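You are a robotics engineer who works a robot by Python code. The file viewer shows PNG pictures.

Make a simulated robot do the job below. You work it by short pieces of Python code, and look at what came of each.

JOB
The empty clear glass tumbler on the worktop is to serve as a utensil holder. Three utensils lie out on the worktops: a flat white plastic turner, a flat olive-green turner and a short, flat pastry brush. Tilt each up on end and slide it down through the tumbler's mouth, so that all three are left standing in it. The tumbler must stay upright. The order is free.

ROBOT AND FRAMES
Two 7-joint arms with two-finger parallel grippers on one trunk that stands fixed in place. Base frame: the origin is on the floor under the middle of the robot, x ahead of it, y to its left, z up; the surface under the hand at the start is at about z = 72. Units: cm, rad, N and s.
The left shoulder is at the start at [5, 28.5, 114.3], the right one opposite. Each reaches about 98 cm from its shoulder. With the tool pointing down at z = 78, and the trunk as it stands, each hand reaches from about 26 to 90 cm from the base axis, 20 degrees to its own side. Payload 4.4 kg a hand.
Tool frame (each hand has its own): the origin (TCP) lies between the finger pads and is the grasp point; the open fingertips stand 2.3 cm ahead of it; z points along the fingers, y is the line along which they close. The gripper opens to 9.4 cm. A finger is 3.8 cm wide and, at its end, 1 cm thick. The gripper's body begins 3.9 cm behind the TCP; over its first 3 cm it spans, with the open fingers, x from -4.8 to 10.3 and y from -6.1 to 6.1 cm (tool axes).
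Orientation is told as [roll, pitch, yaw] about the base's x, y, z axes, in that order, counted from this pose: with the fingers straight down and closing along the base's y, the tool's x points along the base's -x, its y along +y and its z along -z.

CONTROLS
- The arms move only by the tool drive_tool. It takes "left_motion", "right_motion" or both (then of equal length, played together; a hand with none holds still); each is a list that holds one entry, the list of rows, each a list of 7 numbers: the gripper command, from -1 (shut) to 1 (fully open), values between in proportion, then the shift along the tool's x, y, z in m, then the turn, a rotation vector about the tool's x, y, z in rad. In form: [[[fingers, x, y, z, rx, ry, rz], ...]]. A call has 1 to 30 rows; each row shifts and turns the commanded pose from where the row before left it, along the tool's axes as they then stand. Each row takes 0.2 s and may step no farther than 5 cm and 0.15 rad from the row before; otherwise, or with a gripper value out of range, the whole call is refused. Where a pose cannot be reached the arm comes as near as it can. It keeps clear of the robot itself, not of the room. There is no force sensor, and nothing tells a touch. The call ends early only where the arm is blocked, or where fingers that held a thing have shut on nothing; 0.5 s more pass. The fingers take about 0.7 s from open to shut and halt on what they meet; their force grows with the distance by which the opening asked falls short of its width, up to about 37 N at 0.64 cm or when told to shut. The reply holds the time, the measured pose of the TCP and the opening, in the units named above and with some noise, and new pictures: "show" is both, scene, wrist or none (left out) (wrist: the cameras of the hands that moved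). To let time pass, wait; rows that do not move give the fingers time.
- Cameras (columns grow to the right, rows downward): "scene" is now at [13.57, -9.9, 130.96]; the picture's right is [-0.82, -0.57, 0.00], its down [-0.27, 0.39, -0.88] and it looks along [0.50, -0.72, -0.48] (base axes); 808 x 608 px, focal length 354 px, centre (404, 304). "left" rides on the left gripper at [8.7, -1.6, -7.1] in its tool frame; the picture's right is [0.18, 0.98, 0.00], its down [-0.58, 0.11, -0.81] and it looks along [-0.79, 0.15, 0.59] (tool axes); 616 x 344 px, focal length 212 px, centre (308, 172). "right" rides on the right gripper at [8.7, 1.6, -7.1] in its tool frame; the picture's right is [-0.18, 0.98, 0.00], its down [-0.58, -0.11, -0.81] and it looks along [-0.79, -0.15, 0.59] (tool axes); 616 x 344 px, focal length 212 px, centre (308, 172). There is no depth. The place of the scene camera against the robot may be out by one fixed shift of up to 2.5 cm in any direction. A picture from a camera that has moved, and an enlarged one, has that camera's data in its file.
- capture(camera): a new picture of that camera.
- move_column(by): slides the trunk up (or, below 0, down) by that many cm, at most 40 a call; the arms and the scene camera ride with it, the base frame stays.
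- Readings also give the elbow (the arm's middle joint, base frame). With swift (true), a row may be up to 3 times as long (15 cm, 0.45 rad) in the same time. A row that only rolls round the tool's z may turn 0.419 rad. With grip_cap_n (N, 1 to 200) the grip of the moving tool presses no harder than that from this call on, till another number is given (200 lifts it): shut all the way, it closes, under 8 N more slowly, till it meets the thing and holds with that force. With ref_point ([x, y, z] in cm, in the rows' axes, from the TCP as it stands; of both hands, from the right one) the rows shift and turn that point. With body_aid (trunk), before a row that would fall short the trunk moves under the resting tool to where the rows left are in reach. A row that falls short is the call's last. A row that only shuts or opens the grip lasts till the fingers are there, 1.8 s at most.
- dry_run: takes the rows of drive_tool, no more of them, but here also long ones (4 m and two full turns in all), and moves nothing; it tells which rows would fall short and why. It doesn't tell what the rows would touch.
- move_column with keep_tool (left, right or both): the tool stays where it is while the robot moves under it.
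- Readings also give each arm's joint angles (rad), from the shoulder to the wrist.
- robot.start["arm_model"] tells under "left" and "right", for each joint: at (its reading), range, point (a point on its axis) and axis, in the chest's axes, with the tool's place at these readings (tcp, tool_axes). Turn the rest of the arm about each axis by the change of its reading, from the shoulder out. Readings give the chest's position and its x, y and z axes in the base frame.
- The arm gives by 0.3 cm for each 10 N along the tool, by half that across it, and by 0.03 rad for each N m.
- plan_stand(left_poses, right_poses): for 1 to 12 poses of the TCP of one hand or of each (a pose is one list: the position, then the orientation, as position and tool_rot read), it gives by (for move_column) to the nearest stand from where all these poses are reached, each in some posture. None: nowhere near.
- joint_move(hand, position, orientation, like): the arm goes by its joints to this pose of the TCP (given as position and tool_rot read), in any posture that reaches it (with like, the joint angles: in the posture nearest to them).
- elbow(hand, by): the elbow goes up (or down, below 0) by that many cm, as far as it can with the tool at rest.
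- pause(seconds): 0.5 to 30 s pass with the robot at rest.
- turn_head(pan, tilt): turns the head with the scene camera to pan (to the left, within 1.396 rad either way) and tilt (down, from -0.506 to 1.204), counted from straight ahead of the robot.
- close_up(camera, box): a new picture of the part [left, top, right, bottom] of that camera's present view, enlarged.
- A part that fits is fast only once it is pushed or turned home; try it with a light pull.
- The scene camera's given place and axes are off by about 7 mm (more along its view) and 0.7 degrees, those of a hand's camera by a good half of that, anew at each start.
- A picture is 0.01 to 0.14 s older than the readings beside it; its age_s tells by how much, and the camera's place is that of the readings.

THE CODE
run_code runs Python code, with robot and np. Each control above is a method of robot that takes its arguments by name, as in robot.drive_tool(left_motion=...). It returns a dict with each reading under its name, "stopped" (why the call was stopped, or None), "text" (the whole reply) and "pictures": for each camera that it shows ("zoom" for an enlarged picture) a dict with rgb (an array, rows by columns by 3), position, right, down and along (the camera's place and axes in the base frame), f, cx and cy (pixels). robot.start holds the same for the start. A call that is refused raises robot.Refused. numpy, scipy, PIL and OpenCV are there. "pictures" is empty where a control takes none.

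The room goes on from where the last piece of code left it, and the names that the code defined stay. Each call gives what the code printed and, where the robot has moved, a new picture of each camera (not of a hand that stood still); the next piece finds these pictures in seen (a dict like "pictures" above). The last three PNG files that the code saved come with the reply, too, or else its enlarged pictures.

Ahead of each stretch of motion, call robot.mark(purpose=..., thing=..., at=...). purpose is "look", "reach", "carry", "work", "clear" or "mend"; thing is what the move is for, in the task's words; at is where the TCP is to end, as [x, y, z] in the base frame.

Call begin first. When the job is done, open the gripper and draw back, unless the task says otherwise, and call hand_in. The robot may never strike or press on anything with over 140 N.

Request:
begin()

```text
The code runs in /workdir/runs/start0.
time_s: 0.0
left_position: [58.19, -5.4, 109.98]
left_tool_rot: [0.001, 0.0, 0.002]
left_finger_gap: 9.41
left_joint angles: [1.436, 0.059, -1.096, 1.442, 1.358, -2.011, 1.304]
left_elbow: [46.9, 29.14, 109.33]
right_position: [39.98, -58.38, 116.98]
right_tool_rot: [0.001, 0.0, -0.001]
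right_finger_gap: 9.41
right_joint angles: [0.314, 2.091, -0.218, 1.939, 2.079, -1.515, 0.213]
right_elbow: [0.56, -65.21, 134.3]
trunk travel left (down, up): [-22.3, 34.1]
chest position: [0.01, 0.02, 114.31]
chest axes: [[1.0, 0.0, 0.0], [0.0, 1.0, 0.0], [0.0, 0.0, 1.0]]
head pan, tilt: [-0.967, 0.496]
at 0 s; pictures: scene, right, left
```

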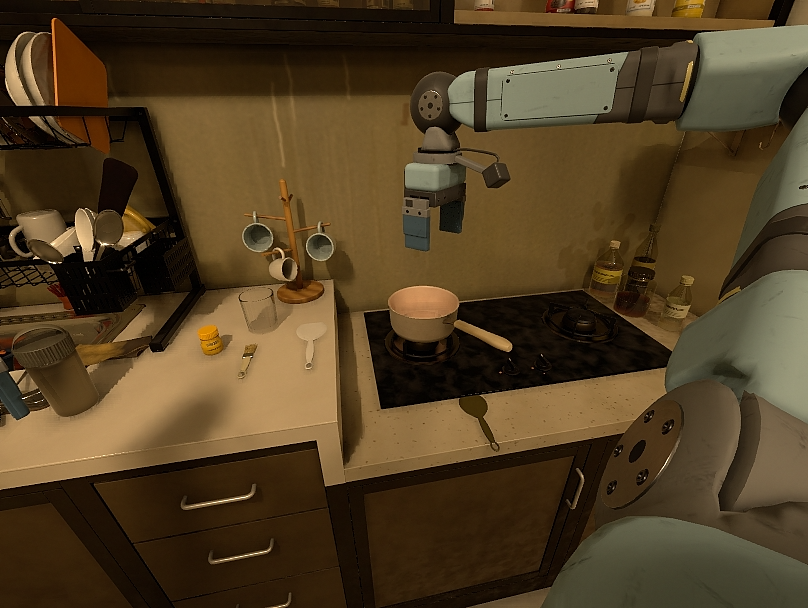

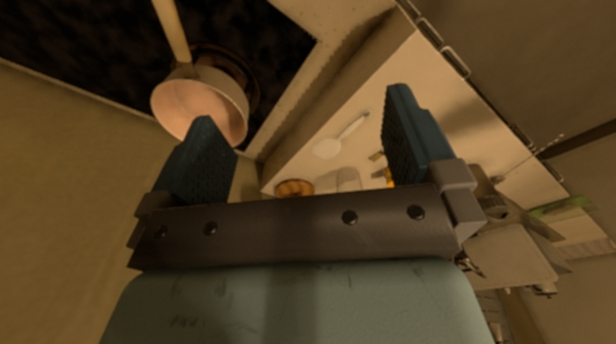

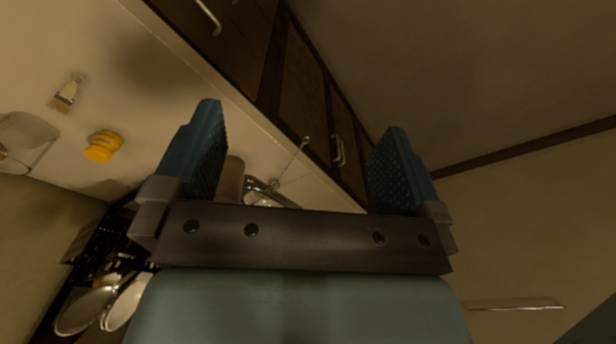

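```python
import numpy as np, json
from PIL import Image
print(robot.start.keys())
for k,v in robot.start.items():
    if k not in('pictures',): print(k, v)
for k,p in robot.start['pictures'].items():
    print(k,{a:b for a,b in p.items() if a!='rgb'})
r=robot.close_up(camera='scene',box=[180,255,360,390]); z1=r['pictures']['zoom']; print({a:b for a,b in z1.items() if a!='rgb'},z1['rgb'].shape)
r=robot.close_up(camera='scene',box=[420,370,555,471]); z2=r['pictures']['zoom']; print({a:b for a,b in z2.items() if a!='rgb'},z2['rgb'].shape)
```

```text
dict_keys(['stopped', 'text', 'time_s', 'left_position', 'left_tool_rot', 'left_finger_gap', 'left_joint angles', 'left_elbow', 'right_position', 'right_tool_rot', 'right_finger_gap', 'right_joint angles', 'right_elbow', 'trunk travel left (down, up)', 'chest position', 'chest axes', 'head pan, tilt', 'pictures', 'arm_model'])
stopped None
text time_s: 0.0
left_position: [58.19, -5.4, 109.98]
left_tool_rot: [0.001, 0.0, 0.002]
left_finger_gap: 9.41
left_joint angles: [1.436, 0.059, -1.096, 1.442, 1.358, -2.011, 1.304]
left_elbow: [46.9, 29.14, 109.33]
right_position: [39.98, -58.38, 116.98]
right_tool_rot: [0.001, 0.0, -0.001]
right_finger_gap: 9.41
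right_joint angles: [0.314, 2.091, -0.218, 1.939, 2.079, -1.515, 0.213]
right_elbow: [0.56, -65.21, 134.3]
trunk travel left (down, up): [-22.3, 34.1]
chest position: [0.01, 0.02, 114.31]
chest axes: [[1.0, 0.0, 0.0], [0.0, 1.0, 0.0], [0.0, 0.0, 1.0]]
head pan, tilt: [-0.967, 0.496]
time_s 0.0
left_position [58.19, -5.4, 109.98]
left_tool_rot [0.001, 0.0, 0.002]
left_finger_gap 9.41
left_joint angles [1.436, 0.059, -1.096, 1.442, 1.358, -2.011, 1.304]
left_elbow [46.9, 29.14, 109.33]
right_position [39.98, -58.38, 116.98]
right_tool_rot [0.001, 0.0, -0.001]
right_finger_gap 9.41
right_joint angles [0.314, 2.091, -0.218, 1.939, 2.079, -1.515, 0.213]
right_elbow [0.56, -65.21, 134.3]
trunk travel left (down, up) [-22.3, 34.1]
chest position [0.01, 0.02, 114.31]
chest axes [[1.0, 0.0, 0.0], [0.0, 1.0, 0.0], [0.0, 0.0, 1.0]]
head pan, tilt [-0.967, 0.496]
arm_model {'left': {'at': [1.43588, 0.05864, -1.09589, 1.44129, 1.35839, -2.0101, 1.30359], 'range': [[-1.15192, 2.96706], [-0.40143, 2.56563], [-2.56563, 2.56563], [0.03491, 2.51327], [-2.86234, 2.86234], [-2.00713, 2.00713], [-3.00197, 3.00197]], 'point': [[5.0, 20.94, 0.0], [5.0, 28.5, 0.0], [17.46, 29.24, -1.69], [46.77, 29.19, -4.75], [51.78, 18.36, 0.31], [58.31, -5.37, 11.87], [58.31, -5.37, 6.37]], 'axis': [[0.0, -1.0, 0.0], [0.1345, 0.0, 0.9909], [-0.9892, -0.0587, 0.1343], [-0.093, -0.4565, -0.8848], [-0.2401, 0.8728, -0.425], [-0.9642, -0.2652, 0.0], [0.0001, -0.0002, 1.0]], 'slides': [False, False, False, False, False, False, False], 'tcp': [58.31, -5.37, -4.33], 'tool_axes': [[-1.0, -0.0012, 0.0001], [-0.0012, 1.0, 0.0002], [-0.0001, 0.0002, -1.0]]}, 'right': {'at': [0.31364, 2.09073, -0.21817, 1.93906, 2.07869, -1.5146, 0.21363], 'range': [[-1.15192, 2.96706], [-0.40143, 2.56563], [-2.56563, 2.56563], [0.03491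, 2.51327], [-2.86234, 2.86234], [-2.00713, 2.00713], [-3.00197, 3.00197]], 'point': [[5.0, -20.94, 0.0], [5.0, -28.5, 0.0], [3.07, -39.43, 5.95], [0.54, -65.16, 20.09], [13.45, -64.15, 20.35], [39.99, -58.38, 18.83], [39.99, -58.37, 13.33]], 'axis': [[0.0, -1.0, 0.0], [-0.9512, 0.0, -0.3085], [-0.1533, -0.8678, 0.4726], [-0.0554, 0.4851, 0.8727], [0.9757, 0.2121, -0.0559], [0.2124, -0.9772, -0.0007], [0.0001, 0.0007, -1.0]], 'slides': [False, False, False, False, False, False, False], 'tcp': [39.99, -58.37, 2.63], 'tool_axes': [[-1.0, -0.0004, -0.0001], [-0.0004, 1.0, 0.0007], [0.0001, 0.0007, -1.0]]}}
scene {'position': array([ 13.57,  -9.9 , 130.96]), 'right': array([-0.823 , -0.5681,  0.    ]), 'down': array([-0.2703,  0.3916, -0.8795]), 'along': array([ 0.4996, -0.7238, -0.4759]), 'f': 354.1, 'cx': 404.0, 'cy': 304.0, 'age_s': 0.043}
right {'position': array([ 31.31, -56.65, 124.01]), 'right': array([0.1834, 0.983 , 0.0013]), 'down': array([ 0.582 , -0.1096,  0.8058]), 'along': array([ 0.7923, -0.1471, -0.5922]), 'f': 211.5, 'cx': 308.0, 'cy': 172.0, 'age_s': 0.03}
left {'position': array([ 49.55,  -7.  , 117.28]), 'right': array([-1.850e-01,  9.828e-01, -7.000e-04]), 'down': array([0.5813, 0.11  , 0.8063]), 'along': array([ 0.7925,  0.1486, -0.5916]), 'f': 211.5, 'cx': 308.0, 'cy': 172.0, 'age_s': 0.055}
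{'position': array([ 13.57,  -9.9 , 130.96]), 'right': array([-0.823 , -0.5681,  0.    ]), 'down': array([-0.2703,  0.3916, -0.8795]), 'along': array([ 0.4996, -0.7238, -0.4759]), 'f': 1589.7, 'cx': 1005.5, 'cy': 221.0, 'age_s': 0.043} (608, 808, 3)
{'position': array([ 13.57,  -9.9 , 130.96]), 'right': array([-0.823 , -0.5681,  0.    ]), 'down': array([-0.2703,  0.3916, -0.8795]), 'along': array([ 0.4996, -0.7238, -0.4759]), 'f': 2119.6, 'cx': -95.8, 'cy': -393.3, 'age_s': 0.043} (608, 808, 3)
at 0 s; pictures: 002_zoom.png, 003_zoom.png
```

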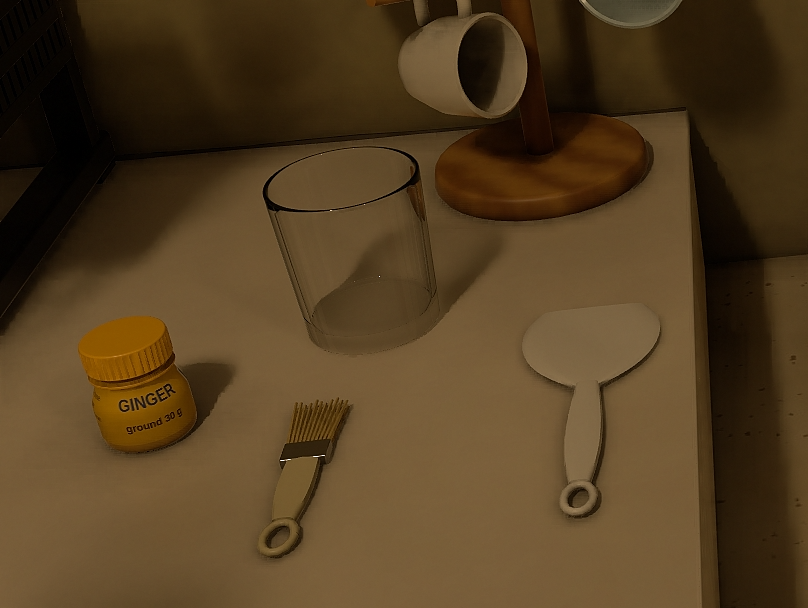

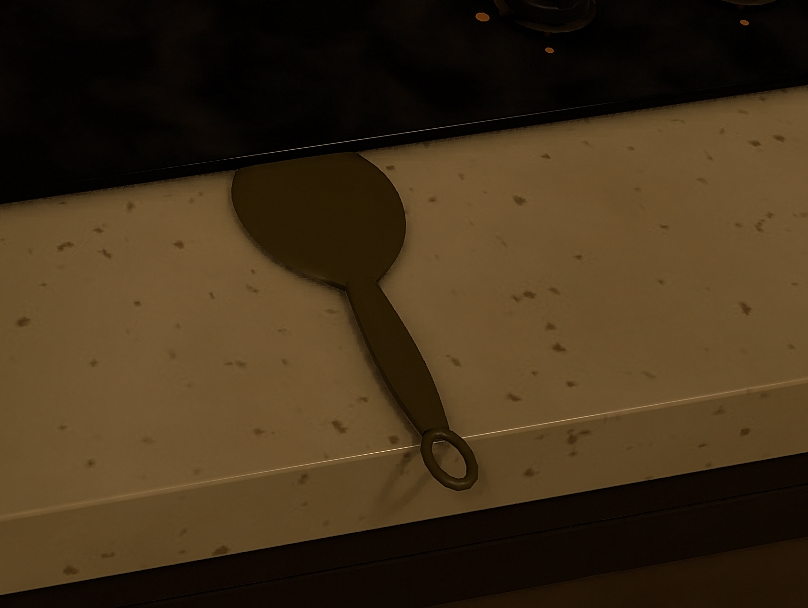

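```python
S=robot.start['pictures']
z3=robot.close_up(camera='right',box=[270,90,450,200])['pictures']['zoom']
z4=robot.close_up(camera='left',box=[0,60,190,180])['pictures']['zoom']
for z in (z3,z4): print({a:b for a,b in z.items() if a!='rgb'},z['rgb'].shape)
```

```text
{'position': array([ 31.31, -56.65, 124.01]), 'right': array([0.1834, 0.983 , 0.0013]), 'down': array([ 0.582 , -0.1096,  0.8058]), 'along': array([ 0.7923, -0.1471, -0.5922]), 'f': 661.4, 'cx': 145.4, 'cy': 256.4, 'age_s': 0.03} (344, 616, 3)
{'position': array([ 49.55,  -7.  , 117.28]), 'right': array([-1.850e-01,  9.828e-01, -7.000e-04]), 'down': array([0.5813, 0.11  , 0.8063]), 'along': array([ 0.7925,  0.1486, -0.5916]), 'f': 606.3, 'cx': 882.9, 'cy': 321.1, 'age_s': 0.055} (344, 616, 3)
at 0 s; pictures: 004_zoom.png, 005_zoom.png
```

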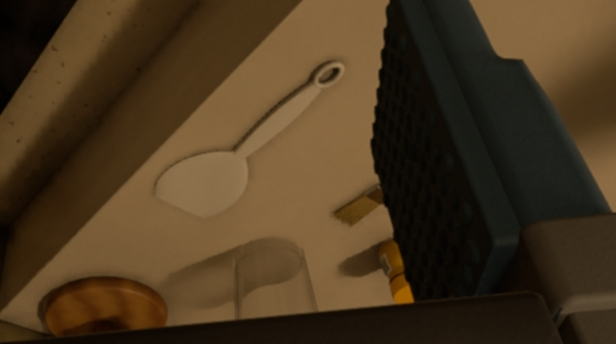

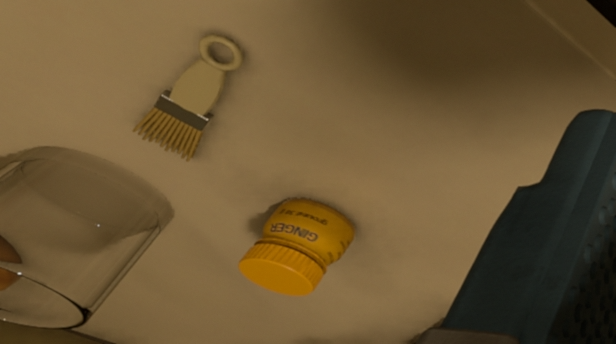

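```python
def ray(p,u,v):
    d=np.array(p['along'])+np.array(p['right'])*(u-p['cx'])/p['f']+np.array(p['down'])*(v-p['cy'])/p['f']
    return np.array(p['position'],float),d/np.linalg.norm(d)
def onz(p,u,v,z):
    o,d=ray(p,u,v); return o+d*(z-o[2])/d[2]
def proj(p,X):
    d=np.array(X,float)-p['position']; w=d@p['along']
    return np.array([p['cx']+p['f']*(d@p['right'])/w,p['cy']+p['f']*(d@p['down'])/w]).T
def tri(*obs):
    A=np.zeros((3,3));b=np.zeros(3);R=[]
    for p,u,v in obs:
        o,d=ray(p,u,v);M=np.eye(3)-np.outer(d,d);A+=M;b+=M@o;R.append((M,o))
    X=np.linalg.solve(A,b)
    return X.round(2),[round(float(np.linalg.norm(M@(X-o))),2) for M,o in R]
np.set_printoptions(precision=3,suppress=True)
print('white ring',tri((z1,580,497),(z3,328,74)))
print('white neck',tri((z1,587,384),(z3,241,154)))
print('white corner',tri((z1,642,303),(z3,156,193)),tri((z1,545,312),(z3,205,218)))
print('brush ring',tri((z1,279,536),(z4,221,52)))
print('brush tip',tri((z1,322,402),(z4,163,146)))
print('brush ferr',tri((z1,306,450),(z4,183,111)))
print('ginger lid',tri((z1,123,337),(z4,277,274)))
print('brush tip r',tri((z1,349,401),(z4,135,131),(z3,334,212)))
```

```text
white ring (array([ 65.82, -48.84,  82.48]), [0.24, 0.24])
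white neck (array([ 73.29, -56.  ,  82.27]), [0.32, 0.32])
white corner (array([ 77.67, -64.29,  81.69]), [0.26, 0.26]) (array([ 81.49, -60.1 ,  82.05]), [0.46, 0.46])
brush ring (array([ 73.12, -38.24,  85.27]), [1.26, 1.26])
brush tip (array([ 80.04, -45.18,  85.9 ]), [1.3, 1.3])
brush ferr (array([ 77.21, -42.4 ,  85.76]), [1.25, 1.25])
ginger lid (array([ 84.43, -38.69,  91.44]), [1.18, 1.18])
brush tip r (array([ 80.91, -47.74,  84.31]), [1.46, 1.36, 0.27])
at 0 s; pictures: none, as the robot has not moved
```

```python
z5=robot.close_up(camera='scene',box=[370,140,530,260])['pictures']['zoom']
z6=robot.close_up(camera='scene',box=[200,170,400,320])['pictures']['zoom']
z7=robot.close_up(camera='scene',box=[190,270,325,371])['pictures']['zoom']
T=np.array([39.98,-58.38,116.98])
for dy in (-4.7,4.7,5.7,-5.7):
  for dx in (-1.9,1.9):
    print(dx,dy,proj(z5,T+[dx,dy,-2.3]))
```

```text
-1.9 -4.7 [478.708 427.634]
1.9 -4.7 [376.43  409.838]
-1.9 4.7 [334.331 502.149]
1.9 4.7 [224.181 479.453]
-1.9 5.7 [316.703 511.248]
1.9 5.7 [205.677 487.914]
-1.9 -5.7 [492.115 420.714]
1.9 -5.7 [390.631 403.344]
at 0 s; pictures: 006_zoom.png, 007_zoom.png, 008_zoom.png
```

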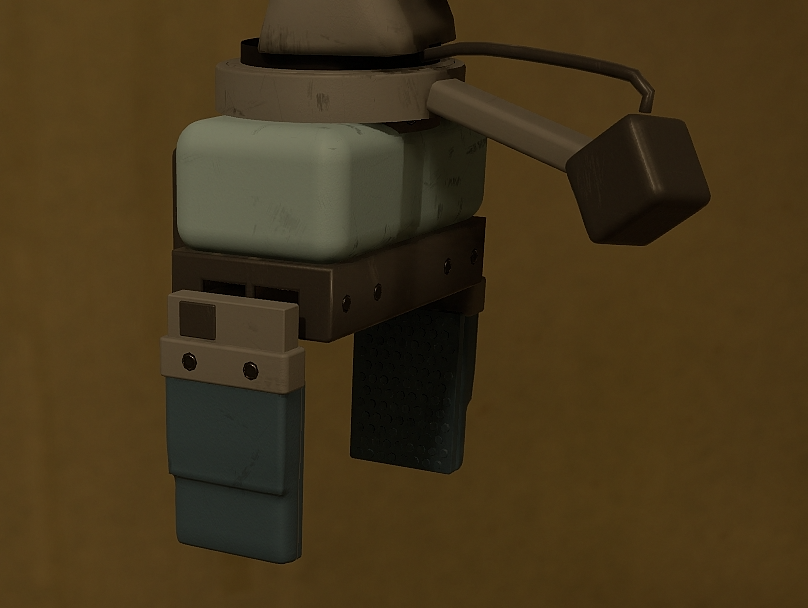

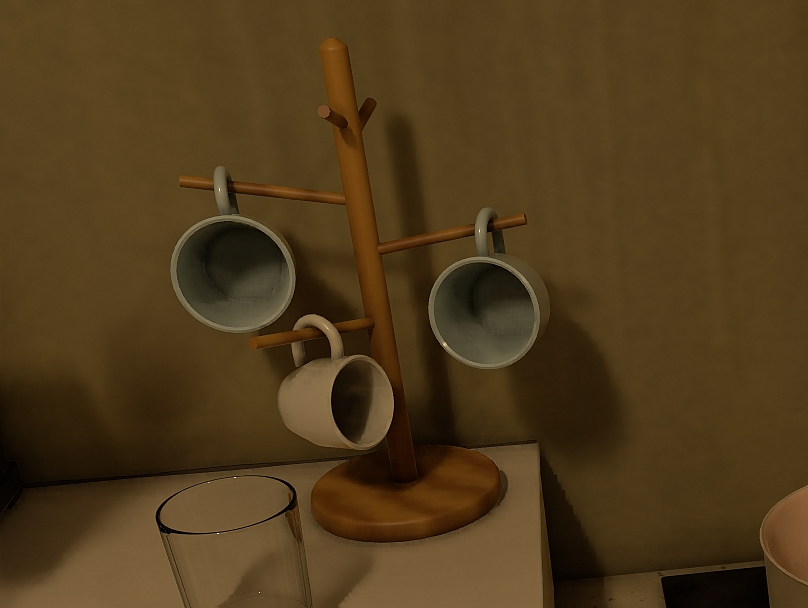

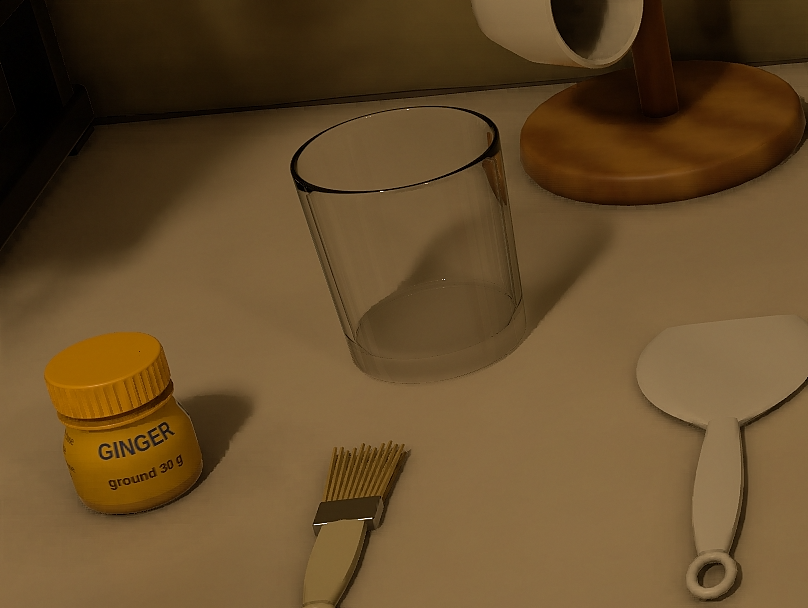

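```python
from scipy.optimize import least_squares
from scipy.spatial.transform import Rotation as Rot
def corr(p,dt,dr):
    q=dict(p);R=Rot.from_rotvec(dr).as_matrix()
    q['position']=np.array(p['position'])+dt
    for k in('right','down','along'): q[k]=R@np.array(p[k])
    return q
known=[(z5,T+[1.9,5.7,-2.3],(177,542)),(z5,T+[-1.9,5.7,-2.3],(287,566)),(z5,T+[-1.9,4.7,-2.3],(303,558)),(z5,T+[1.9,-4.7,-2.3],(350,457)),(z5,T+[-1.9,-4.7,-2.3],(452,475))]
pts={'wring':[('s',z1,580,497),('r',z3,328,74)],
'wneck':[('s',z1,587,384),('r',z3,241,154)],
'wc1':[('s',z1,642,303),('r',z3,156,193)],
'wc2':[('s',z1,545,312),('r',z3,205,218)],
'bring':[('s',z1,279,536),('l',z4,221,52)],
'btip':[('s',z1,322,402),('l',z4,163,146)],
'bferr':[('s',z1,306,450),('l',z4,183,111)],
'glid':[('s',z1,123,337),('l',z4,277,274)],
'btr':[('s',z1,349,401),('l',z4,135,131),('r',z3,334,212)],
'corner':[('s',S['scene'],336.5,421.5),('r',S['right'],416,29)],
'hobc':[('s',S['scene'],381,409),('r',S['right'],317,40)],
}
names=list(pts)
X0=np.array([tri(*[o[1:] for o in pts[n]])[0] for n in names])
def res(x):
    C={'s':x[0:6],'l':x[6:12],'r':x[12:18]};P=x[18:].reshape(-1,3);r=[]
    r+=list(C['s'][:3]/1.5)+list(C['s'][3:]/0.009)
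    for k in'lr': r+=list(C[k][:3]/0.3)+list(C[k][3:]/0.005)
    for p,X,uv in known: r+=list((proj(corr(p,C['s'][:3],C['s'][3:]),X)-uv)/3)
    for n,X in zip(names,P):
        for c,p,u,v in pts[n]:
            r+=list((proj(corr(p,C[c][:3],C[c][3:]),X)-(u,v))/1.5)
    i=names.index
    for n,h in(('wneck',-0.1),('wc1',-0.3),('wc2',-0.3),('bring',0),('btip',0),('bferr',0.4),('btr',0),('corner',-0.6)): r.append((P[i(n),2]-P[i('wring'),2]-h)/0.3)
    return np.array(r)
sol=least_squares(res,np.r_[np.zeros(18),X0.ravel()])
print(sol.cost,sol.x[:18].reshape(3,6))
cov=np.linalg.inv(sol.jac.T@sol.jac);sd=np.sqrt(np.diag(cov))
for n,X,s in zip(names,sol.x[18:].reshape(-1,3),sd[18:].reshape(-1,3)):print(n,X,s)
CS=sol.x[:6]
```

```text
5.720874521074621 [[-0.265 -1.09   1.159 -0.001 -0.007 -0.003]
 [-0.215  0.081 -0.244  0.005  0.004 -0.002]
 [ 0.156 -0.041  0.116 -0.    -0.003 -0.001]]
wring [ 64.49  -49.282  84.936] [0.386 0.316 0.409]
wneck [ 71.481 -56.107  84.935] [0.478 0.372 0.434]
wc1 [ 75.402 -63.896  84.676] [0.549 0.447 0.46 ]
wc2 [ 79.279 -60.012  84.776] [0.582 0.422 0.462]
bring [ 73.939 -39.555  84.854] [0.47  0.321 0.419]
btip [ 81.595 -47.183  85.021] [0.576 0.379 0.444]
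bferr [ 78.419 -44.071  85.117] [0.529 0.35  0.431]
glid [ 87.004 -41.     90.282] [0.689 0.422 0.425]
btr [ 80.69  -48.149  84.907] [0.542 0.347 0.436]
corner [ 48.966 -41.573  84.292] [0.33  0.321 0.452]
hobc [ 52.748 -58.47   71.335] [0.513 0.504 0.891]
at 0 s; pictures: none, as the robot has not moved
```

```python
def cs(p): return corr(p,CS[:3],CS[3:])
ZT=84.3
c7=cs(z7);c1=cs(z1);c2=cs(z2);c6=cs(z6);c0=cs(S['scene'])
def circ(P):
    P=np.array(P)[:,:2];A=np.c_[2*P,np.ones(len(P))];s=np.linalg.lstsq(A,(P**2).sum(1),rcond=None)[0]
    r=np.sqrt(s[2]+s[0]**2+s[1]**2);return s[:2],r,np.abs(np.linalg.norm(P-s[:2],axis=1)-r).max()
base=[(351,359),(365,375),(400,383),(440,381),(480,369),(510,350),(525,325)]
print('base',circ([onz(c7,u,v,ZT) for u,v in base]))
rim=[(291,170),(300,148),(330,127),(370,112),(430,105),(470,110),(495,124),(500,138),(490,156),(450,176),(400,190),(350,194),(310,190)]
for h in(7,8,9,9.5,10,11): print(h,circ([onz(c7,u,v,ZT+h) for u,v in rim]))
for n,uv in dict(wend=(579,517),wring=(580,497),wringL=(560,498),wringR=(600,496),whs=(580,481),whL=(565,440),whR=(602,437),wneck=(587,384),wbl=(522,345),wbr=(661,325),wtip=(594,307),bend=(274,557),bring=(279,536),bhs=(286,519),bhl=(274,495),bhr=(313,490),bf1=(303,459),bf1l=(280,461),bf1r=(326,457),bf2=(308,441),btip=(322,402),btl=(296,404),btr=(349,401)).items():
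    print(n,onz(c1,*uv,ZT+0.6))
for zz in (71,72):
  for n,uv in dict(end=(463,489),ring=(449,459),hs=(434,431),hl=(375,365),hr=(419,357),neck=(362,286),bl=(232,195),br=(406,210),tl=(237,169),tr=(358,152)).items():
    print('olive',zz,n,onz(c2,*uv,zz+0.5))
print('tree base',onz(c6,405,480,ZT+2))
print('wall',onz(c1,688,110,ZT),onz(c1,120,160,ZT))
print('front',onz(c0,336.5,421.5,ZT),onz(c0,0,473,ZT))
```

```text
base (array([ 87.256, -54.318]), np.float64(3.529175313183533), np.float64(0.03377004892523017))
7 (array([ 91.37 , -56.762]), np.float64(4.283409748621165), np.float64(0.155459648720079))
8 (array([ 89.457, -55.641]), np.float64(4.178472440787475), np.float64(0.15165111347102567))
9 (array([ 87.545, -54.519]), np.float64(4.073535132953602), np.float64(0.14784257822149094))
9.5 (array([ 86.589, -53.959]), np.float64(4.021066479036507), np.float64(0.14593831059702378))
10 (array([ 85.632, -53.398]), np.float64(3.9685978251178677), np.float64(0.144034042974448))
11 (array([ 83.72 , -52.277]), np.float64(3.863660517284124), np.float64(0.14022550772443276))
wend [ 63.419 -48.242  84.9  ]
wring [ 64.521 -49.305  84.9  ]
wringL [ 65.254 -48.718  84.9  ]
wringR [ 63.787 -49.893  84.9  ]
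whs [ 65.464 -50.161  84.9  ]
whL [ 68.635 -52.051  84.9  ]
whR [ 67.283 -53.27   84.9  ]
wneck [ 71.51  -56.141  84.9  ]
wbl [ 77.391 -56.787  84.9  ]
wbr [ 72.528 -62.569  84.9  ]
wtip [ 77.135 -61.817  84.9  ]
bend [ 72.724 -38.514  84.9  ]
bring [ 73.862 -39.521  84.9  ]
bhs [ 74.698 -40.441  84.9  ]
bhl [ 76.792 -41.199  84.9  ]
bhr [ 75.582 -42.481  84.9  ]
bf1 [ 78.176 -43.704  84.9  ]
bf1l [ 78.974 -42.968  84.9  ]
bf1r [ 77.374 -44.443  84.9  ]
bf2 [ 79.299 -44.752  84.9  ]
btip [ 81.731 -47.24   84.9  ]
btl [ 82.698 -46.369  84.9  ]
btr [ 80.639 -48.087  84.9  ]
olive 71 end [ 25.883 -62.309  71.5  ]
olive 71 ring [ 26.744 -63.217  71.5  ]
olive 71 hs [ 27.628 -64.052  71.5  ]
olive 71 hl [ 30.523 -65.637  71.5  ]
olive 71 hr [ 29.349 -66.881  71.5  ]
olive 71 neck [ 32.464 -68.909  71.5  ]
olive 71 bl [ 38.71  -70.482  71.5  ]
olive 71 br [ 32.653 -73.587  71.5  ]
olive 71 tl [ 39.208 -71.918  71.5  ]
olive 71 tr [ 35.564 -75.575  71.5  ]
olive 72 end [ 25.676 -61.462  72.5  ]
olive 72 ring [ 26.523 -62.355  72.5  ]
olive 72 hs [ 27.392 -63.176  72.5  ]
olive 72 hl [ 30.239 -64.735  72.5  ]
olive 72 hr [ 29.084 -65.959  72.5  ]
olive 72 neck [ 32.148 -67.953  72.5  ]
olive 72 bl [ 38.291 -69.5    72.5  ]
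olive 72 br [ 32.334 -72.554  72.5  ]
olive 72 tl [ 38.781 -70.913  72.5  ]
olive 72 tr [ 35.196 -74.51   72.5  ]
tree base [ 93.343 -72.186  86.3  ]
wall [ 93.261 -85.751  84.3  ] [120.025 -57.745  84.3  ]
front [ 49.081 -41.527  84.3  ] [84.342 -5.198 84.3  ]
at 0 s; pictures: none, as the robot has not moved
```

```python
from PIL import ImageDraw
import cv2
def save(p,name,gain=1.0,scale=1,marks=(),gamma=1.0):
    a=np.clip(255*(p['rgb']/255.*gain)**gamma,0,255).astype(np.uint8)
    im=Image.fromarray(a)
    if scale!=1: im=im.resize((int(im.width*scale),int(im.height*scale)),Image.BICUBIC)
    d=ImageDraw.Draw(im)
    for u,v in marks:
        u*=scale;v*=scale;d.ellipse([u-1.5,v-1.5,u+1.5,v+1.5],fill=(255,0,0))
    im.save(name)
f1=robot.close_up(camera='right',box=[130,105,310,205])['pictures']['zoom']
f2=robot.close_up(camera='right',box=[320,75,500,175])['pictures']['zoom']
f3=robot.close_up(camera='scene',box=[370,270,570,420])['pictures']['zoom']
for f,s,n in((f1,-1,'a.png'),(f2,1,'b.png')):
    M=[proj(f,T+[dx,s*dy,-dz]) for dx in(-1.9,1.9) for dy in(4.705,5.705) for dz in np.arange(-3.7,2.4,0.5)]
    save(f,n,1.5,1.5,M,0.6)
save(f3,'c.png',1.5,1,gamma=0.7)
```

```text
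at 0 s; pictures: a.png, b.png, c.png
```

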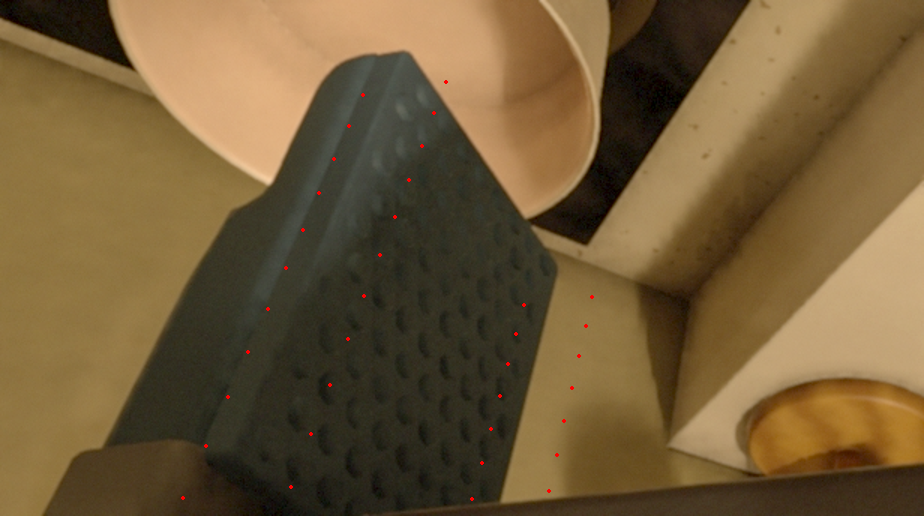

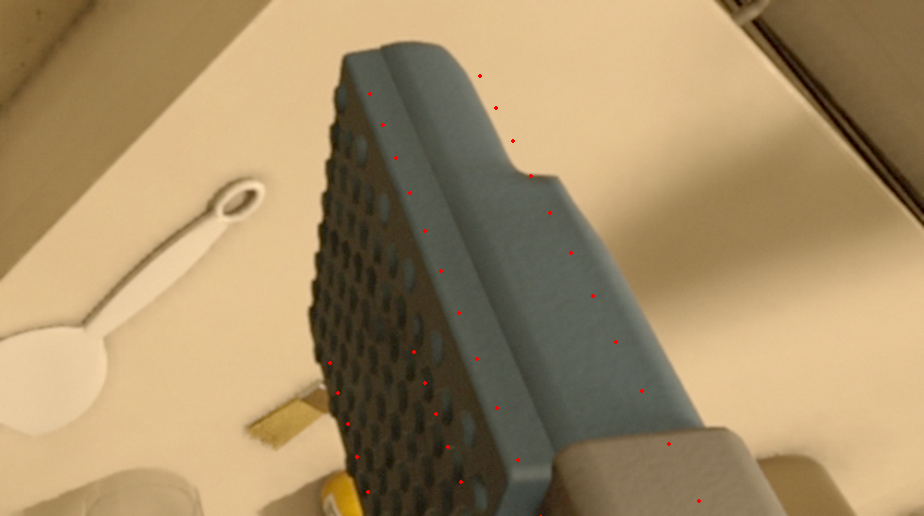

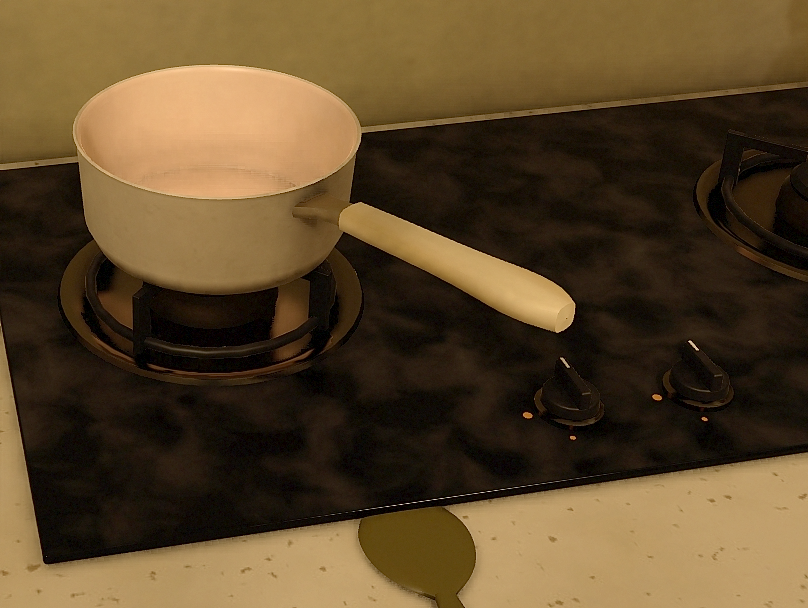

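```python
R0=np.diag([-1.,1,-1])
def rpy2R(r): return Rot.from_euler('xyz',r).as_matrix()@R0
def R2rpy(R): return Rot.from_matrix(R@R0.T).as_euler('xyz')
knownr=[(f1,T+[-1.9,-4.705,-2.3],np.array((409,48))/1.5),(f1,T+[1.9,-4.705,-2.3],np.array((559,265))/1.5),(f2,T+[-1.9,4.705,-2.3],np.array((343,53))/1.5),(f2,T+[1.9,4.705,-2.3],np.array((310,322))/1.5)]
def res2(x):
    r=list(res(x))
    for p,X,uv in knownr: r+=list((proj(corr(p,x[12:15],x[15:18]),X)-uv)/3)
    return np.array(r)
sol=least_squares(res2,sol.x)
print(sol.cost,sol.x[:18].reshape(3,6),res2(sol.x)[-8:]*3)
cov=np.linalg.inv(sol.jac.T@sol.jac);sd=np.sqrt(np.diag(cov))
for n,X,s in zip(names,sol.x[18:].reshape(-1,3),sd[18:].reshape(-1,3)):print(n,X,s)
CS=sol.x[:6];CR=sol.x[12:18]
cr0=corr(S['right'],CR[:3],CR[3:])
o,d1=ray(cr0,184,60);_,d2=ray(cr0,163.5,2);n=np.cross(d1,d2)
for uv in((350,218),(566,316)):
    o2,d=ray(cs(f3),*uv);print('pan handle',o2+d*((o-o2)@n)/(d@n))
for uv in((568,400),(697,385)): print('knob',onz(cs(f3),*uv,73))
print('burner',onz(cs(f3),211,300,73))
for zz in (71.5,72):
  for n,uv in dict(end=(463,489),hs=(434,431),hl=(375,365),hr=(419,357),neck=(362,286),tl=(237,169),tr=(358,152)).items():
    print('olive',zz,n,onz(cs(z2),*uv,zz+0.5))
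```

```text
11.233148755119231 [[-0.4   -1.181  1.128  0.001 -0.012 -0.001]
 [-0.194  0.081 -0.153  0.004  0.002 -0.002]
 [ 0.385  0.259  0.184  0.    -0.002 -0.001]] [ 0.086 -2.493  3.614  2.703 -0.621 -3.265 -1.606  5.566]
wring [ 64.377 -49.004  85.315] [0.295 0.18  0.331]
wneck [ 71.322 -55.77   85.328] [0.382 0.217 0.36 ]
wc1 [ 75.204 -63.485  85.089] [0.45  0.275 0.388]
wc2 [ 79.07  -59.636  85.191] [0.484 0.262 0.39 ]
bring [ 73.827 -39.348  85.223] [0.391 0.24  0.349]
btip [ 81.429 -46.916  85.422] [0.48 0.27 0.37]
bferr [ 78.276 -43.83   85.503] [0.44  0.253 0.358]
glid [ 86.781 -40.758  90.683] [0.561 0.328 0.342]
btr [ 80.52  -47.871  85.305] [0.445 0.22  0.361]
corner [ 48.992 -41.367  84.639] [0.263 0.235 0.384]
hobc [ 52.803 -58.132  71.699] [0.464 0.395 0.842]
pan handle [ 46.326 -81.982  85.029]
pan handle [ 30.467 -75.888  87.307]
knob [ 32.609 -87.55   73.   ]
knob [ 26.128 -93.768  73.   ]
burner [ 57.929 -84.355  73.   ]
olive 71.5 end [ 25.977 -61.774  72.   ]
olive 71.5 hs [ 27.709 -63.501  72.   ]
olive 71.5 hl [ 30.582 -65.075  72.   ]
olive 71.5 hr [ 29.418 -66.303  72.   ]
olive 71.5 neck [ 32.511 -68.316  72.   ]
olive 71.5 tl [ 39.208 -71.31   72.   ]
olive 71.5 tr [ 35.593 -74.917  72.   ]
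olive 72 end [ 25.87  -61.352  72.5  ]
olive 72 hs [ 27.588 -63.065  72.5  ]
olive 72 hl [ 30.437 -64.626  72.5  ]
olive 72 hr [ 29.283 -65.844  72.5  ]
olive 72 neck [ 32.35 -67.84  72.5 ]
olive 72 tl [ 38.991 -70.809  72.5  ]
olive 72 tr [ 35.406 -74.385  72.5  ]
at 0 s; pictures: none, as the robot has not moved
```

```python
from scipy.interpolate import CubicSpline, PchipInterpolator
from scipy.spatial.transform import Slerp, RotationSpline
AM=robot.start['arm_model']['right']
def fk(q,chest=114.31):
    M=np.eye(4);P=[]
    for i in range(7):
        a=np.array(AM['axis'][i]);p=np.array(AM['point'][i]);R=Rot.from_rotvec(a/np.linalg.norm(a)*(q[i]-AM['at'][i])).as_matrix()
        P.append((M@np.r_[p,1])[:3]+[0,0,chest])
        E=np.eye(4);E[:3,:3]=R;E[:3,3]=p-R@p;M=M@E
    return (M@np.r_[AM['tcp'],1])[:3]+[0,0,chest],M[:3,:3]@np.array(AM['tool_axes']).T,P
cmd={'p':np.array([39.99,-58.37,116.96]),'R':rpy2R([0.0007,0,0]),'g':1.0}
def G(gap): return float(np.clip(2*gap/9.41-1,-1,1))
def rows_from(poses,gs,p=None,R=None):
    p=cmd['p'] if p is None else p;R=cmd['R'] if R is None else R;rows=[]
    for (pn,Rn),g in zip(poses,gs):
        rows.append([float(g)]+[float(v) for v in R.T@(pn-p)/100]+[float(v) for v in Rot.from_matrix(R.T@Rn).as_rotvec()]);p,R=pn,Rn
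    return rows
def bez(C,t):
    C=[np.array(c,float) for c in C]
    while len(C)>1: C=[a*(1-t)+b*t for a,b in zip(C[:-1],C[1:])]
    return C[0]
def ease(t,a=0.25):
    v=1/(1-a)
    return v*t*t/(2*a) if t<a else (1-v*(1-t)**2/(2*a) if t>1-a else v*(t-a/2))
def plan(P,E,g=None,vmax=3.5,wmax=0.12,nmin=3):
    # Bezier control points after the present pose: P positions, E rpy
    P=[cmd['p']]+list(P);E=[R2rpy(cmd['R'])]+list(E)
    tt=np.linspace(0,1,201);pp=np.array([bez(P,t) for t in tt]);RR=Rot.from_euler('xyz',[bez(E,t) for t in tt])
    c=np.maximum(np.linalg.norm(np.diff(pp,axis=0),axis=1)/vmax,(RR[:-1].inv()*RR[1:]).magnitude()/wmax)+1e-9
    s=np.r_[0,np.cumsum(c)];n=max(nmin,int(np.ceil(s[-1]/0.75)))
    ts=[np.interp(ease((i+1)/n)*s[-1],s,tt) for i in range(n)]
    poses=[(bez(P,t),rpy2R(bez(E,t))) for t in ts]
    g=cmd['g'] if g is None else g
    gs=[cmd['g']+(g-cmd['g'])*min(1,(i+1)/max(1,0.7*n)) for i in range(n)]
    return poses,gs
def dry(pl):
    print(robot.dry_run(right_motion=[rows_from(*pl)])['text'])
log=[]
def go(pl,**kw):
    poses,gs=pl
    r=robot.drive_tool(right_motion=[rows_from(poses,gs)],**kw)
    cmd.update(p=poses[-1][0],R=poses[-1][1],g=gs[-1]);log.append(r)
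    print('rows',len(poses),'stopped',r['stopped'],'cmd',cmd['p'],R2rpy(cmd['R']))
    for k in('time_s','right_position','right_tool_rot','right_finger_gap','right_joint angles','right_elbow','chest position'):print(' ',k,r.get(k))
    return r
N=np.array([1,-1,0])/2**.5;L=np.array([1,1,0])/2**.5;Z=np.array([0,0,1.])
og=np.array([30.9,-66.6,74.2])
pre=og-5*N+10*Z
pl=plan([[29,-60,106],pre],[[0,0,-np.pi/4]],g=G(5.5))
print(len(pl[0]));dry(pl)
print(robot.plan_stand(right_poses=[list(og)+[0,0,-.785],[69.5,-54,87,0,0,-.785],[78,-43.7,87,0,0,-.785],[88.8,-54.3,96.5,0,-1.3,-0.2],[87,-54.3,106,0,-1.3,-0.2]])['text'])
```

```text
14
every row is in reach
by: -10.0
at 0 s; pictures: scene
```

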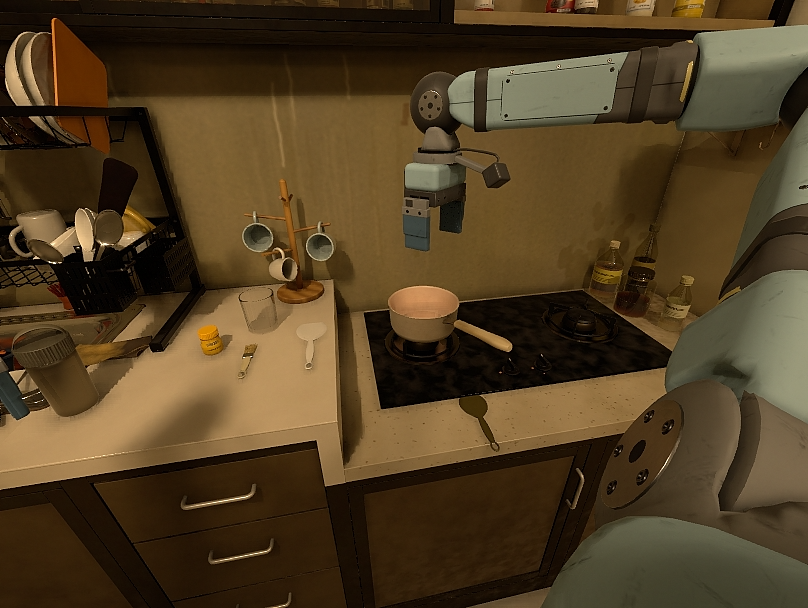

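```python
tests={'olive':list(og)+[0,0,-.785],'white':[69.5,-54,87,0,0,-.785],'brush':[78,-43.7,87,0,0,-.785],'ins':[88.8,-54.3,96.5,0,-1.3,-0.2],'pre':[87,-54.3,106,0,-1.3,-0.2],'ins45':[88.5,-55.3,96.5,0,-1.3,-0.6],'ins+':[88.8,-53.8,96.5,0,-1.3,0.3]}
for k,v in tests.items(): print(k,robot.plan_stand(right_poses=[v])['text'])
lo,hi=np.array(AM['range']).T
def ik(p,R,q0,chest=114.31,w=0.01):
    def f(q):
        a,B,_=fk(q,chest);return np.r_[a-p,30*Rot.from_matrix(B@R.T).as_rotvec(),w*(q-q0)]
    s=least_squares(f,np.clip(q0,lo+1e-3,hi-1e-3),bounds=(lo,hi));return s.x,np.linalg.norm(s.fun[:6])
rng=np.random.default_rng(0)
for k,v in tests.items():
    out=[]
    for i in range(25):
        q,e=ik(np.array(v[:3]),rpy2R(v[3:]),np.array(AM['at'])+rng.normal(0,.7,7)*(i>0))
        if e<0.05 and q[5]<0: out.append((fk(q)[2][3],q))
    out.sort(key=lambda a:a[0][2]);print(k)
    for e,q in out[::max(1,len(out)//4)]:print('  ',e,q)
```

```text
olive by: 0.0
white by: -10.0
brush by: -10.0
ins by: -10.0
pre by: 0.0
ins45 by: -10.0
ins+ by: -10.0
olive
   [ -5.052 -51.807  80.796] [-0.337  0.559  0.656  1.871  0.672 -1.852  0.427]
   [  1.937 -70.284 117.805] [ 0.748  1.729 -1.504  1.871  1.448 -0.822  0.98 ]
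   [  5.408 -69.988 121.095] [ 0.108  1.77  -0.967  1.871  1.523 -0.698  0.995]
   [  7.419 -69.625 122.696] [-0.12   1.811 -0.795  1.871  1.567 -0.631  0.998]
   [ 25.899 -61.523 129.809] [-0.867  2.262 -0.54   1.871  2.862 -0.13   0.07 ]
white
   [ 33.643 -44.574  88.068] [ 0.778  0.389  0.09   1.186  0.229 -2.007  0.54 ]
   [ 29.918 -59.444 100.562] [ 1.022  0.865 -0.889  1.186  1.158 -1.657  0.968]
   [ 30.495 -61.404 108.41 ] [ 1.335  0.946 -1.459  1.186  1.473 -1.445  1.023]
   [ 36.895 -53.063 126.428] [-1.152  2.502  0.319  1.186  2.43  -0.914  0.796]
   [ 37.904 -51.029 127.622] [-1.131  2.566  0.206  1.186  2.574 -0.872  0.725]
brush
   [ 38.516 -48.118  98.209] [ 1.082  0.517 -0.715  0.911  0.869 -1.728  0.935]
   [ 38.581 -50.651 102.1  ] [ 1.193  0.596 -1.033  0.911  1.133 -1.62   1.005]
   [ 38.691 -51.307 103.716] [ 1.243  0.617 -1.159  0.911  1.23  -1.575  1.023]
   [ 38.699 -51.342 103.819] [ 1.247  0.618 -1.167  0.911  1.236 -1.572  1.024]
   [ 38.92  -51.934 106.08 ] [ 1.32   0.638 -1.341  0.911  1.364 -1.509  1.042]
   [ 42.324 -46.597 121.153] [ 1.796  0.471 -2.566  0.911  2.363 -1.07   0.905]
ins
   [ 35.25  -45.388  90.495] [ 0.852  0.419 -0.11   1.026  0.255 -0.583  0.118]
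   [ 34.614 -48.077  91.789] [ 0.869  0.497 -0.263  1.026  0.274 -0.561  0.268]
   [ 34.289 -49.685  92.843] [ 0.887  0.546 -0.366  1.026  0.282 -0.546  0.365]
   [ 34.002 -51.384  94.243] [ 0.915  0.599 -0.487  1.026  0.289 -0.529  0.479]
pre
   [ 36.434 -45.565  92.216] [ 0.906  0.421 -0.045  1.17   0.255 -0.79   0.074]
   [ 33.771 -54.388  97.893] [ 1.     0.689 -0.538  1.17   0.383 -0.696  0.486]
   [ 33.223 -56.467 100.571] [ 1.07   0.76  -0.723  1.17   0.412 -0.66   0.623]
   [ 35.065 -55.494 125.923] [-1.152  2.416  0.63   1.17   0.224 -0.374  2.062]
   [ 35.065 -55.494 125.923] [-1.152  2.416  0.63   1.17   0.224 -0.374  2.062]
ins45
   [ 36.144 -48.538  94.412] [ 0.955  0.521 -0.518  0.987 -0.25  -0.825  1.006]
   [ 36.052 -49.815  95.632] [ 0.984  0.56  -0.622  0.987 -0.205 -0.836  1.071]
   [ 36.012 -51.268  97.359] [ 1.03   0.606 -0.76   0.987 -0.148 -0.847  1.152]
   [ 36.1   -52.906 100.005] [ 1.106  0.659 -0.962  0.987 -0.068 -0.857  1.266]
ins+
   [ 36.968 -45.187  92.698] [ 0.925  0.405  0.086  0.854  1.074 -0.818 -0.906]
   [ 34.537 -52.439  96.367] [ 0.973  0.628 -0.46   0.854  1.514 -0.589 -0.805]
   [ 34.297 -53.443  97.37 ] [ 0.996  0.661 -0.561  0.854  1.599 -0.548 -0.804]
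   [ 34.131 -54.26   98.334] [ 1.021  0.689 -0.653  0.854  1.679 -0.513 -0.809]
   [ 33.904 -56.493 102.127] [ 1.137  0.769 -0.998  0.854  2.013 -0.394 -0.885]
at 0 s; pictures: scene
```

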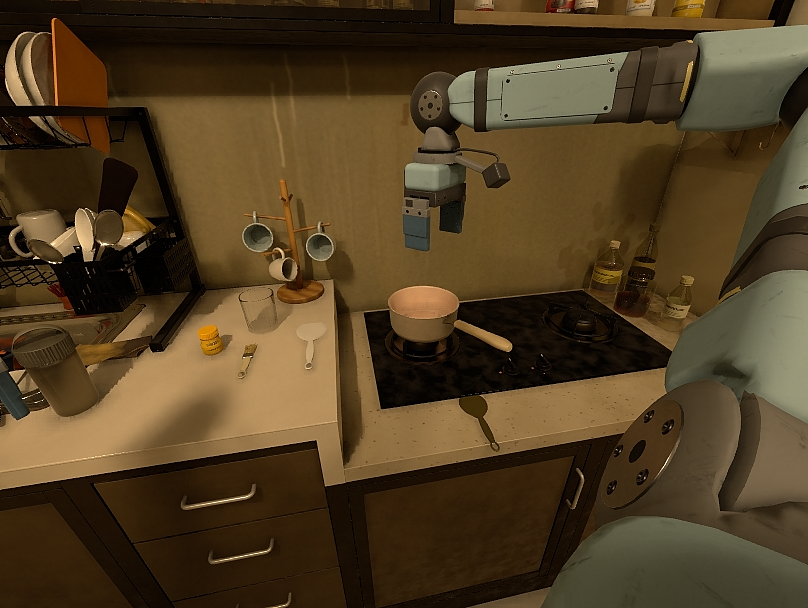

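```python
seq=[list(pre)+[0,0,-.785],tests['olive'],list(pre+4*Z)+[0,0,-.785],[60,-54,105,0,-0.4,-0.4],[86,-55,106,0,-1.3,-0.4],[88.5,-55,96.5,0,-1.3,-0.4],[78,-52,101,0,-1.2,-0.4],[68,-53,97,0,0,-.785],tests['white'],[68,-53,97,0,0,-.785],[86,-55,106,0,-1.3,-0.4],[88.5,-55,96.5,0,-1.3,-0.4],[78,-52,101,0,-1.2,-0.4],[75,-42,97,0,0,-.785],tests['brush']]
ps=[(np.array(v[:3],float),rpy2R(v[3:])) for v in seq]
dry((ps,[0]*len(ps)))
q=np.array(AM['at']);prev=np.r_[cmd['p'],0,0,0]
for v in seq:
    for t in np.linspace(0,1,9)[1:]:
        w=prev*(1-t)+np.array(v)*t;q,e=ik(w[:3],rpy2R(w[3:]),q,w=0.2)
    prev=np.array(v);print(prev,q,round(e,2),fk(q)[2][3])
```

```text
every row is in reach
[ 27.364 -63.064  84.2     0.      0.     -0.785] [ 0.273  2.021 -1.07   2.125  1.608 -0.711  1.015] 0.0 [  1.431 -67.072 130.647]
[ 30.9   -66.6    74.2     0.      0.     -0.785] [ 0.216  1.757 -1.053  1.871  1.507 -0.724  0.993] 0.0 [  4.668 -70.088 120.454]
[ 27.364 -63.064  88.2     0.      0.     -0.785] [ 0.325  2.098 -1.053  2.156  1.703 -0.76   0.951] 0.0 [ -0.33  -65.676 133.205]
[ 60.  -54.  105.    0.   -0.4  -0.4] [ 0.855  1.111 -0.495  1.784  1.04  -1.745  0.761] 0.0 [ 20.853 -65.713 102.85 ]
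[ 86.  -55.  106.    0.   -1.3  -0.4] [ 1.032  0.715 -0.649  1.207  0.144 -0.836  0.816] 0.0 [ 33.72  -55.106  98.988]
[ 88.5 -55.   96.5   0.   -1.3  -0.4] [ 0.97   0.629 -0.656  1.031  0.    -0.668  0.92 ] 0.0 [ 34.505 -52.216  96.021]
[ 78.  -52.  101.    0.   -1.2  -0.4] [ 0.835  0.832 -0.616  1.524  0.181 -1.017  0.909] 0.0 [ 27.697 -58.752  95.95 ]
[ 68.    -53.     97.      0.      0.     -0.785] [ 0.946  0.756 -0.458  1.304  0.913 -2.003  0.928] 0.0 [ 31.323 -56.676  97.557]
[ 69.5   -54.     87.      0.      0.     -0.785] [ 0.857  0.724 -0.489  1.186  0.865 -1.819  0.865] 0.0 [ 30.416 -55.6    94.637]
[ 68.    -53.     97.      0.      0.     -0.785] [ 0.946  0.756 -0.458  1.304  0.913 -2.003  0.928] 0.0 [ 31.323 -56.677  97.558]
[ 86.  -55.  106.    0.   -1.3  -0.4] [ 1.032  0.715 -0.651  1.207  0.145 -0.836  0.817] 0.0 [ 33.716 -55.125  99.014]
[ 88.5 -55.   96.5   0.   -1.3  -0.4] [ 0.971  0.63  -0.658  1.031  0.    -0.668  0.921] 0.0 [ 34.504 -52.235  96.043]
[ 78.  -52.  101.    0.   -1.2  -0.4] [ 0.836  0.832 -0.618  1.524  0.181 -1.017  0.911] 0.0 [ 27.695 -58.775  95.985]
[ 75.    -42.     97.      0.      0.     -0.785] [ 1.069  0.505 -0.507  1.135  0.763 -1.998  0.985] 0.0 [ 38.467 -47.977  97.936]
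[ 78.    -43.7    87.      0.      0.     -0.785] [ 1.036  0.461 -0.547  0.911  0.715 -1.78   0.883] 0.0 [ 38.626 -46.248  96.373]
at 0 s; pictures: scene
```

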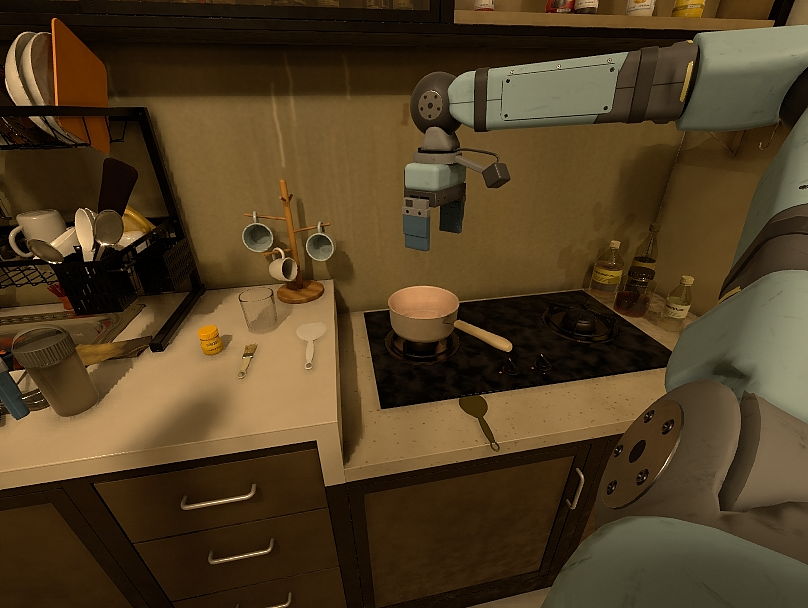

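```python
robot.mark(purpose='reach',thing='flat olive-green turner',at=[float(v) for v in og])
r=go(pl,show='both');A1=r
a1=robot.close_up(camera='right',box=[200,20,500,190])['pictures']['zoom']
save(a1,'a.png',1.5,2,gamma=0.7)
```

```text
rows 14 stopped None cmd [ 27.364 -63.064  84.2  ] [ 0.     0.    -0.785]
  time_s 3.3
  right_position [27.43, -62.86, 84.26]
  right_tool_rot [0.005, 0.005, -0.783]
  right_finger_gap 5.51
  right_joint angles [0.367, 2.0, -1.127, 2.126, 1.59, -0.759, 1.009]
  right_elbow [-0.0, -67.56, 129.34]
  chest position [0.01, 0.03, 114.26]
at 3 s; pictures: scene, right, a.png
```

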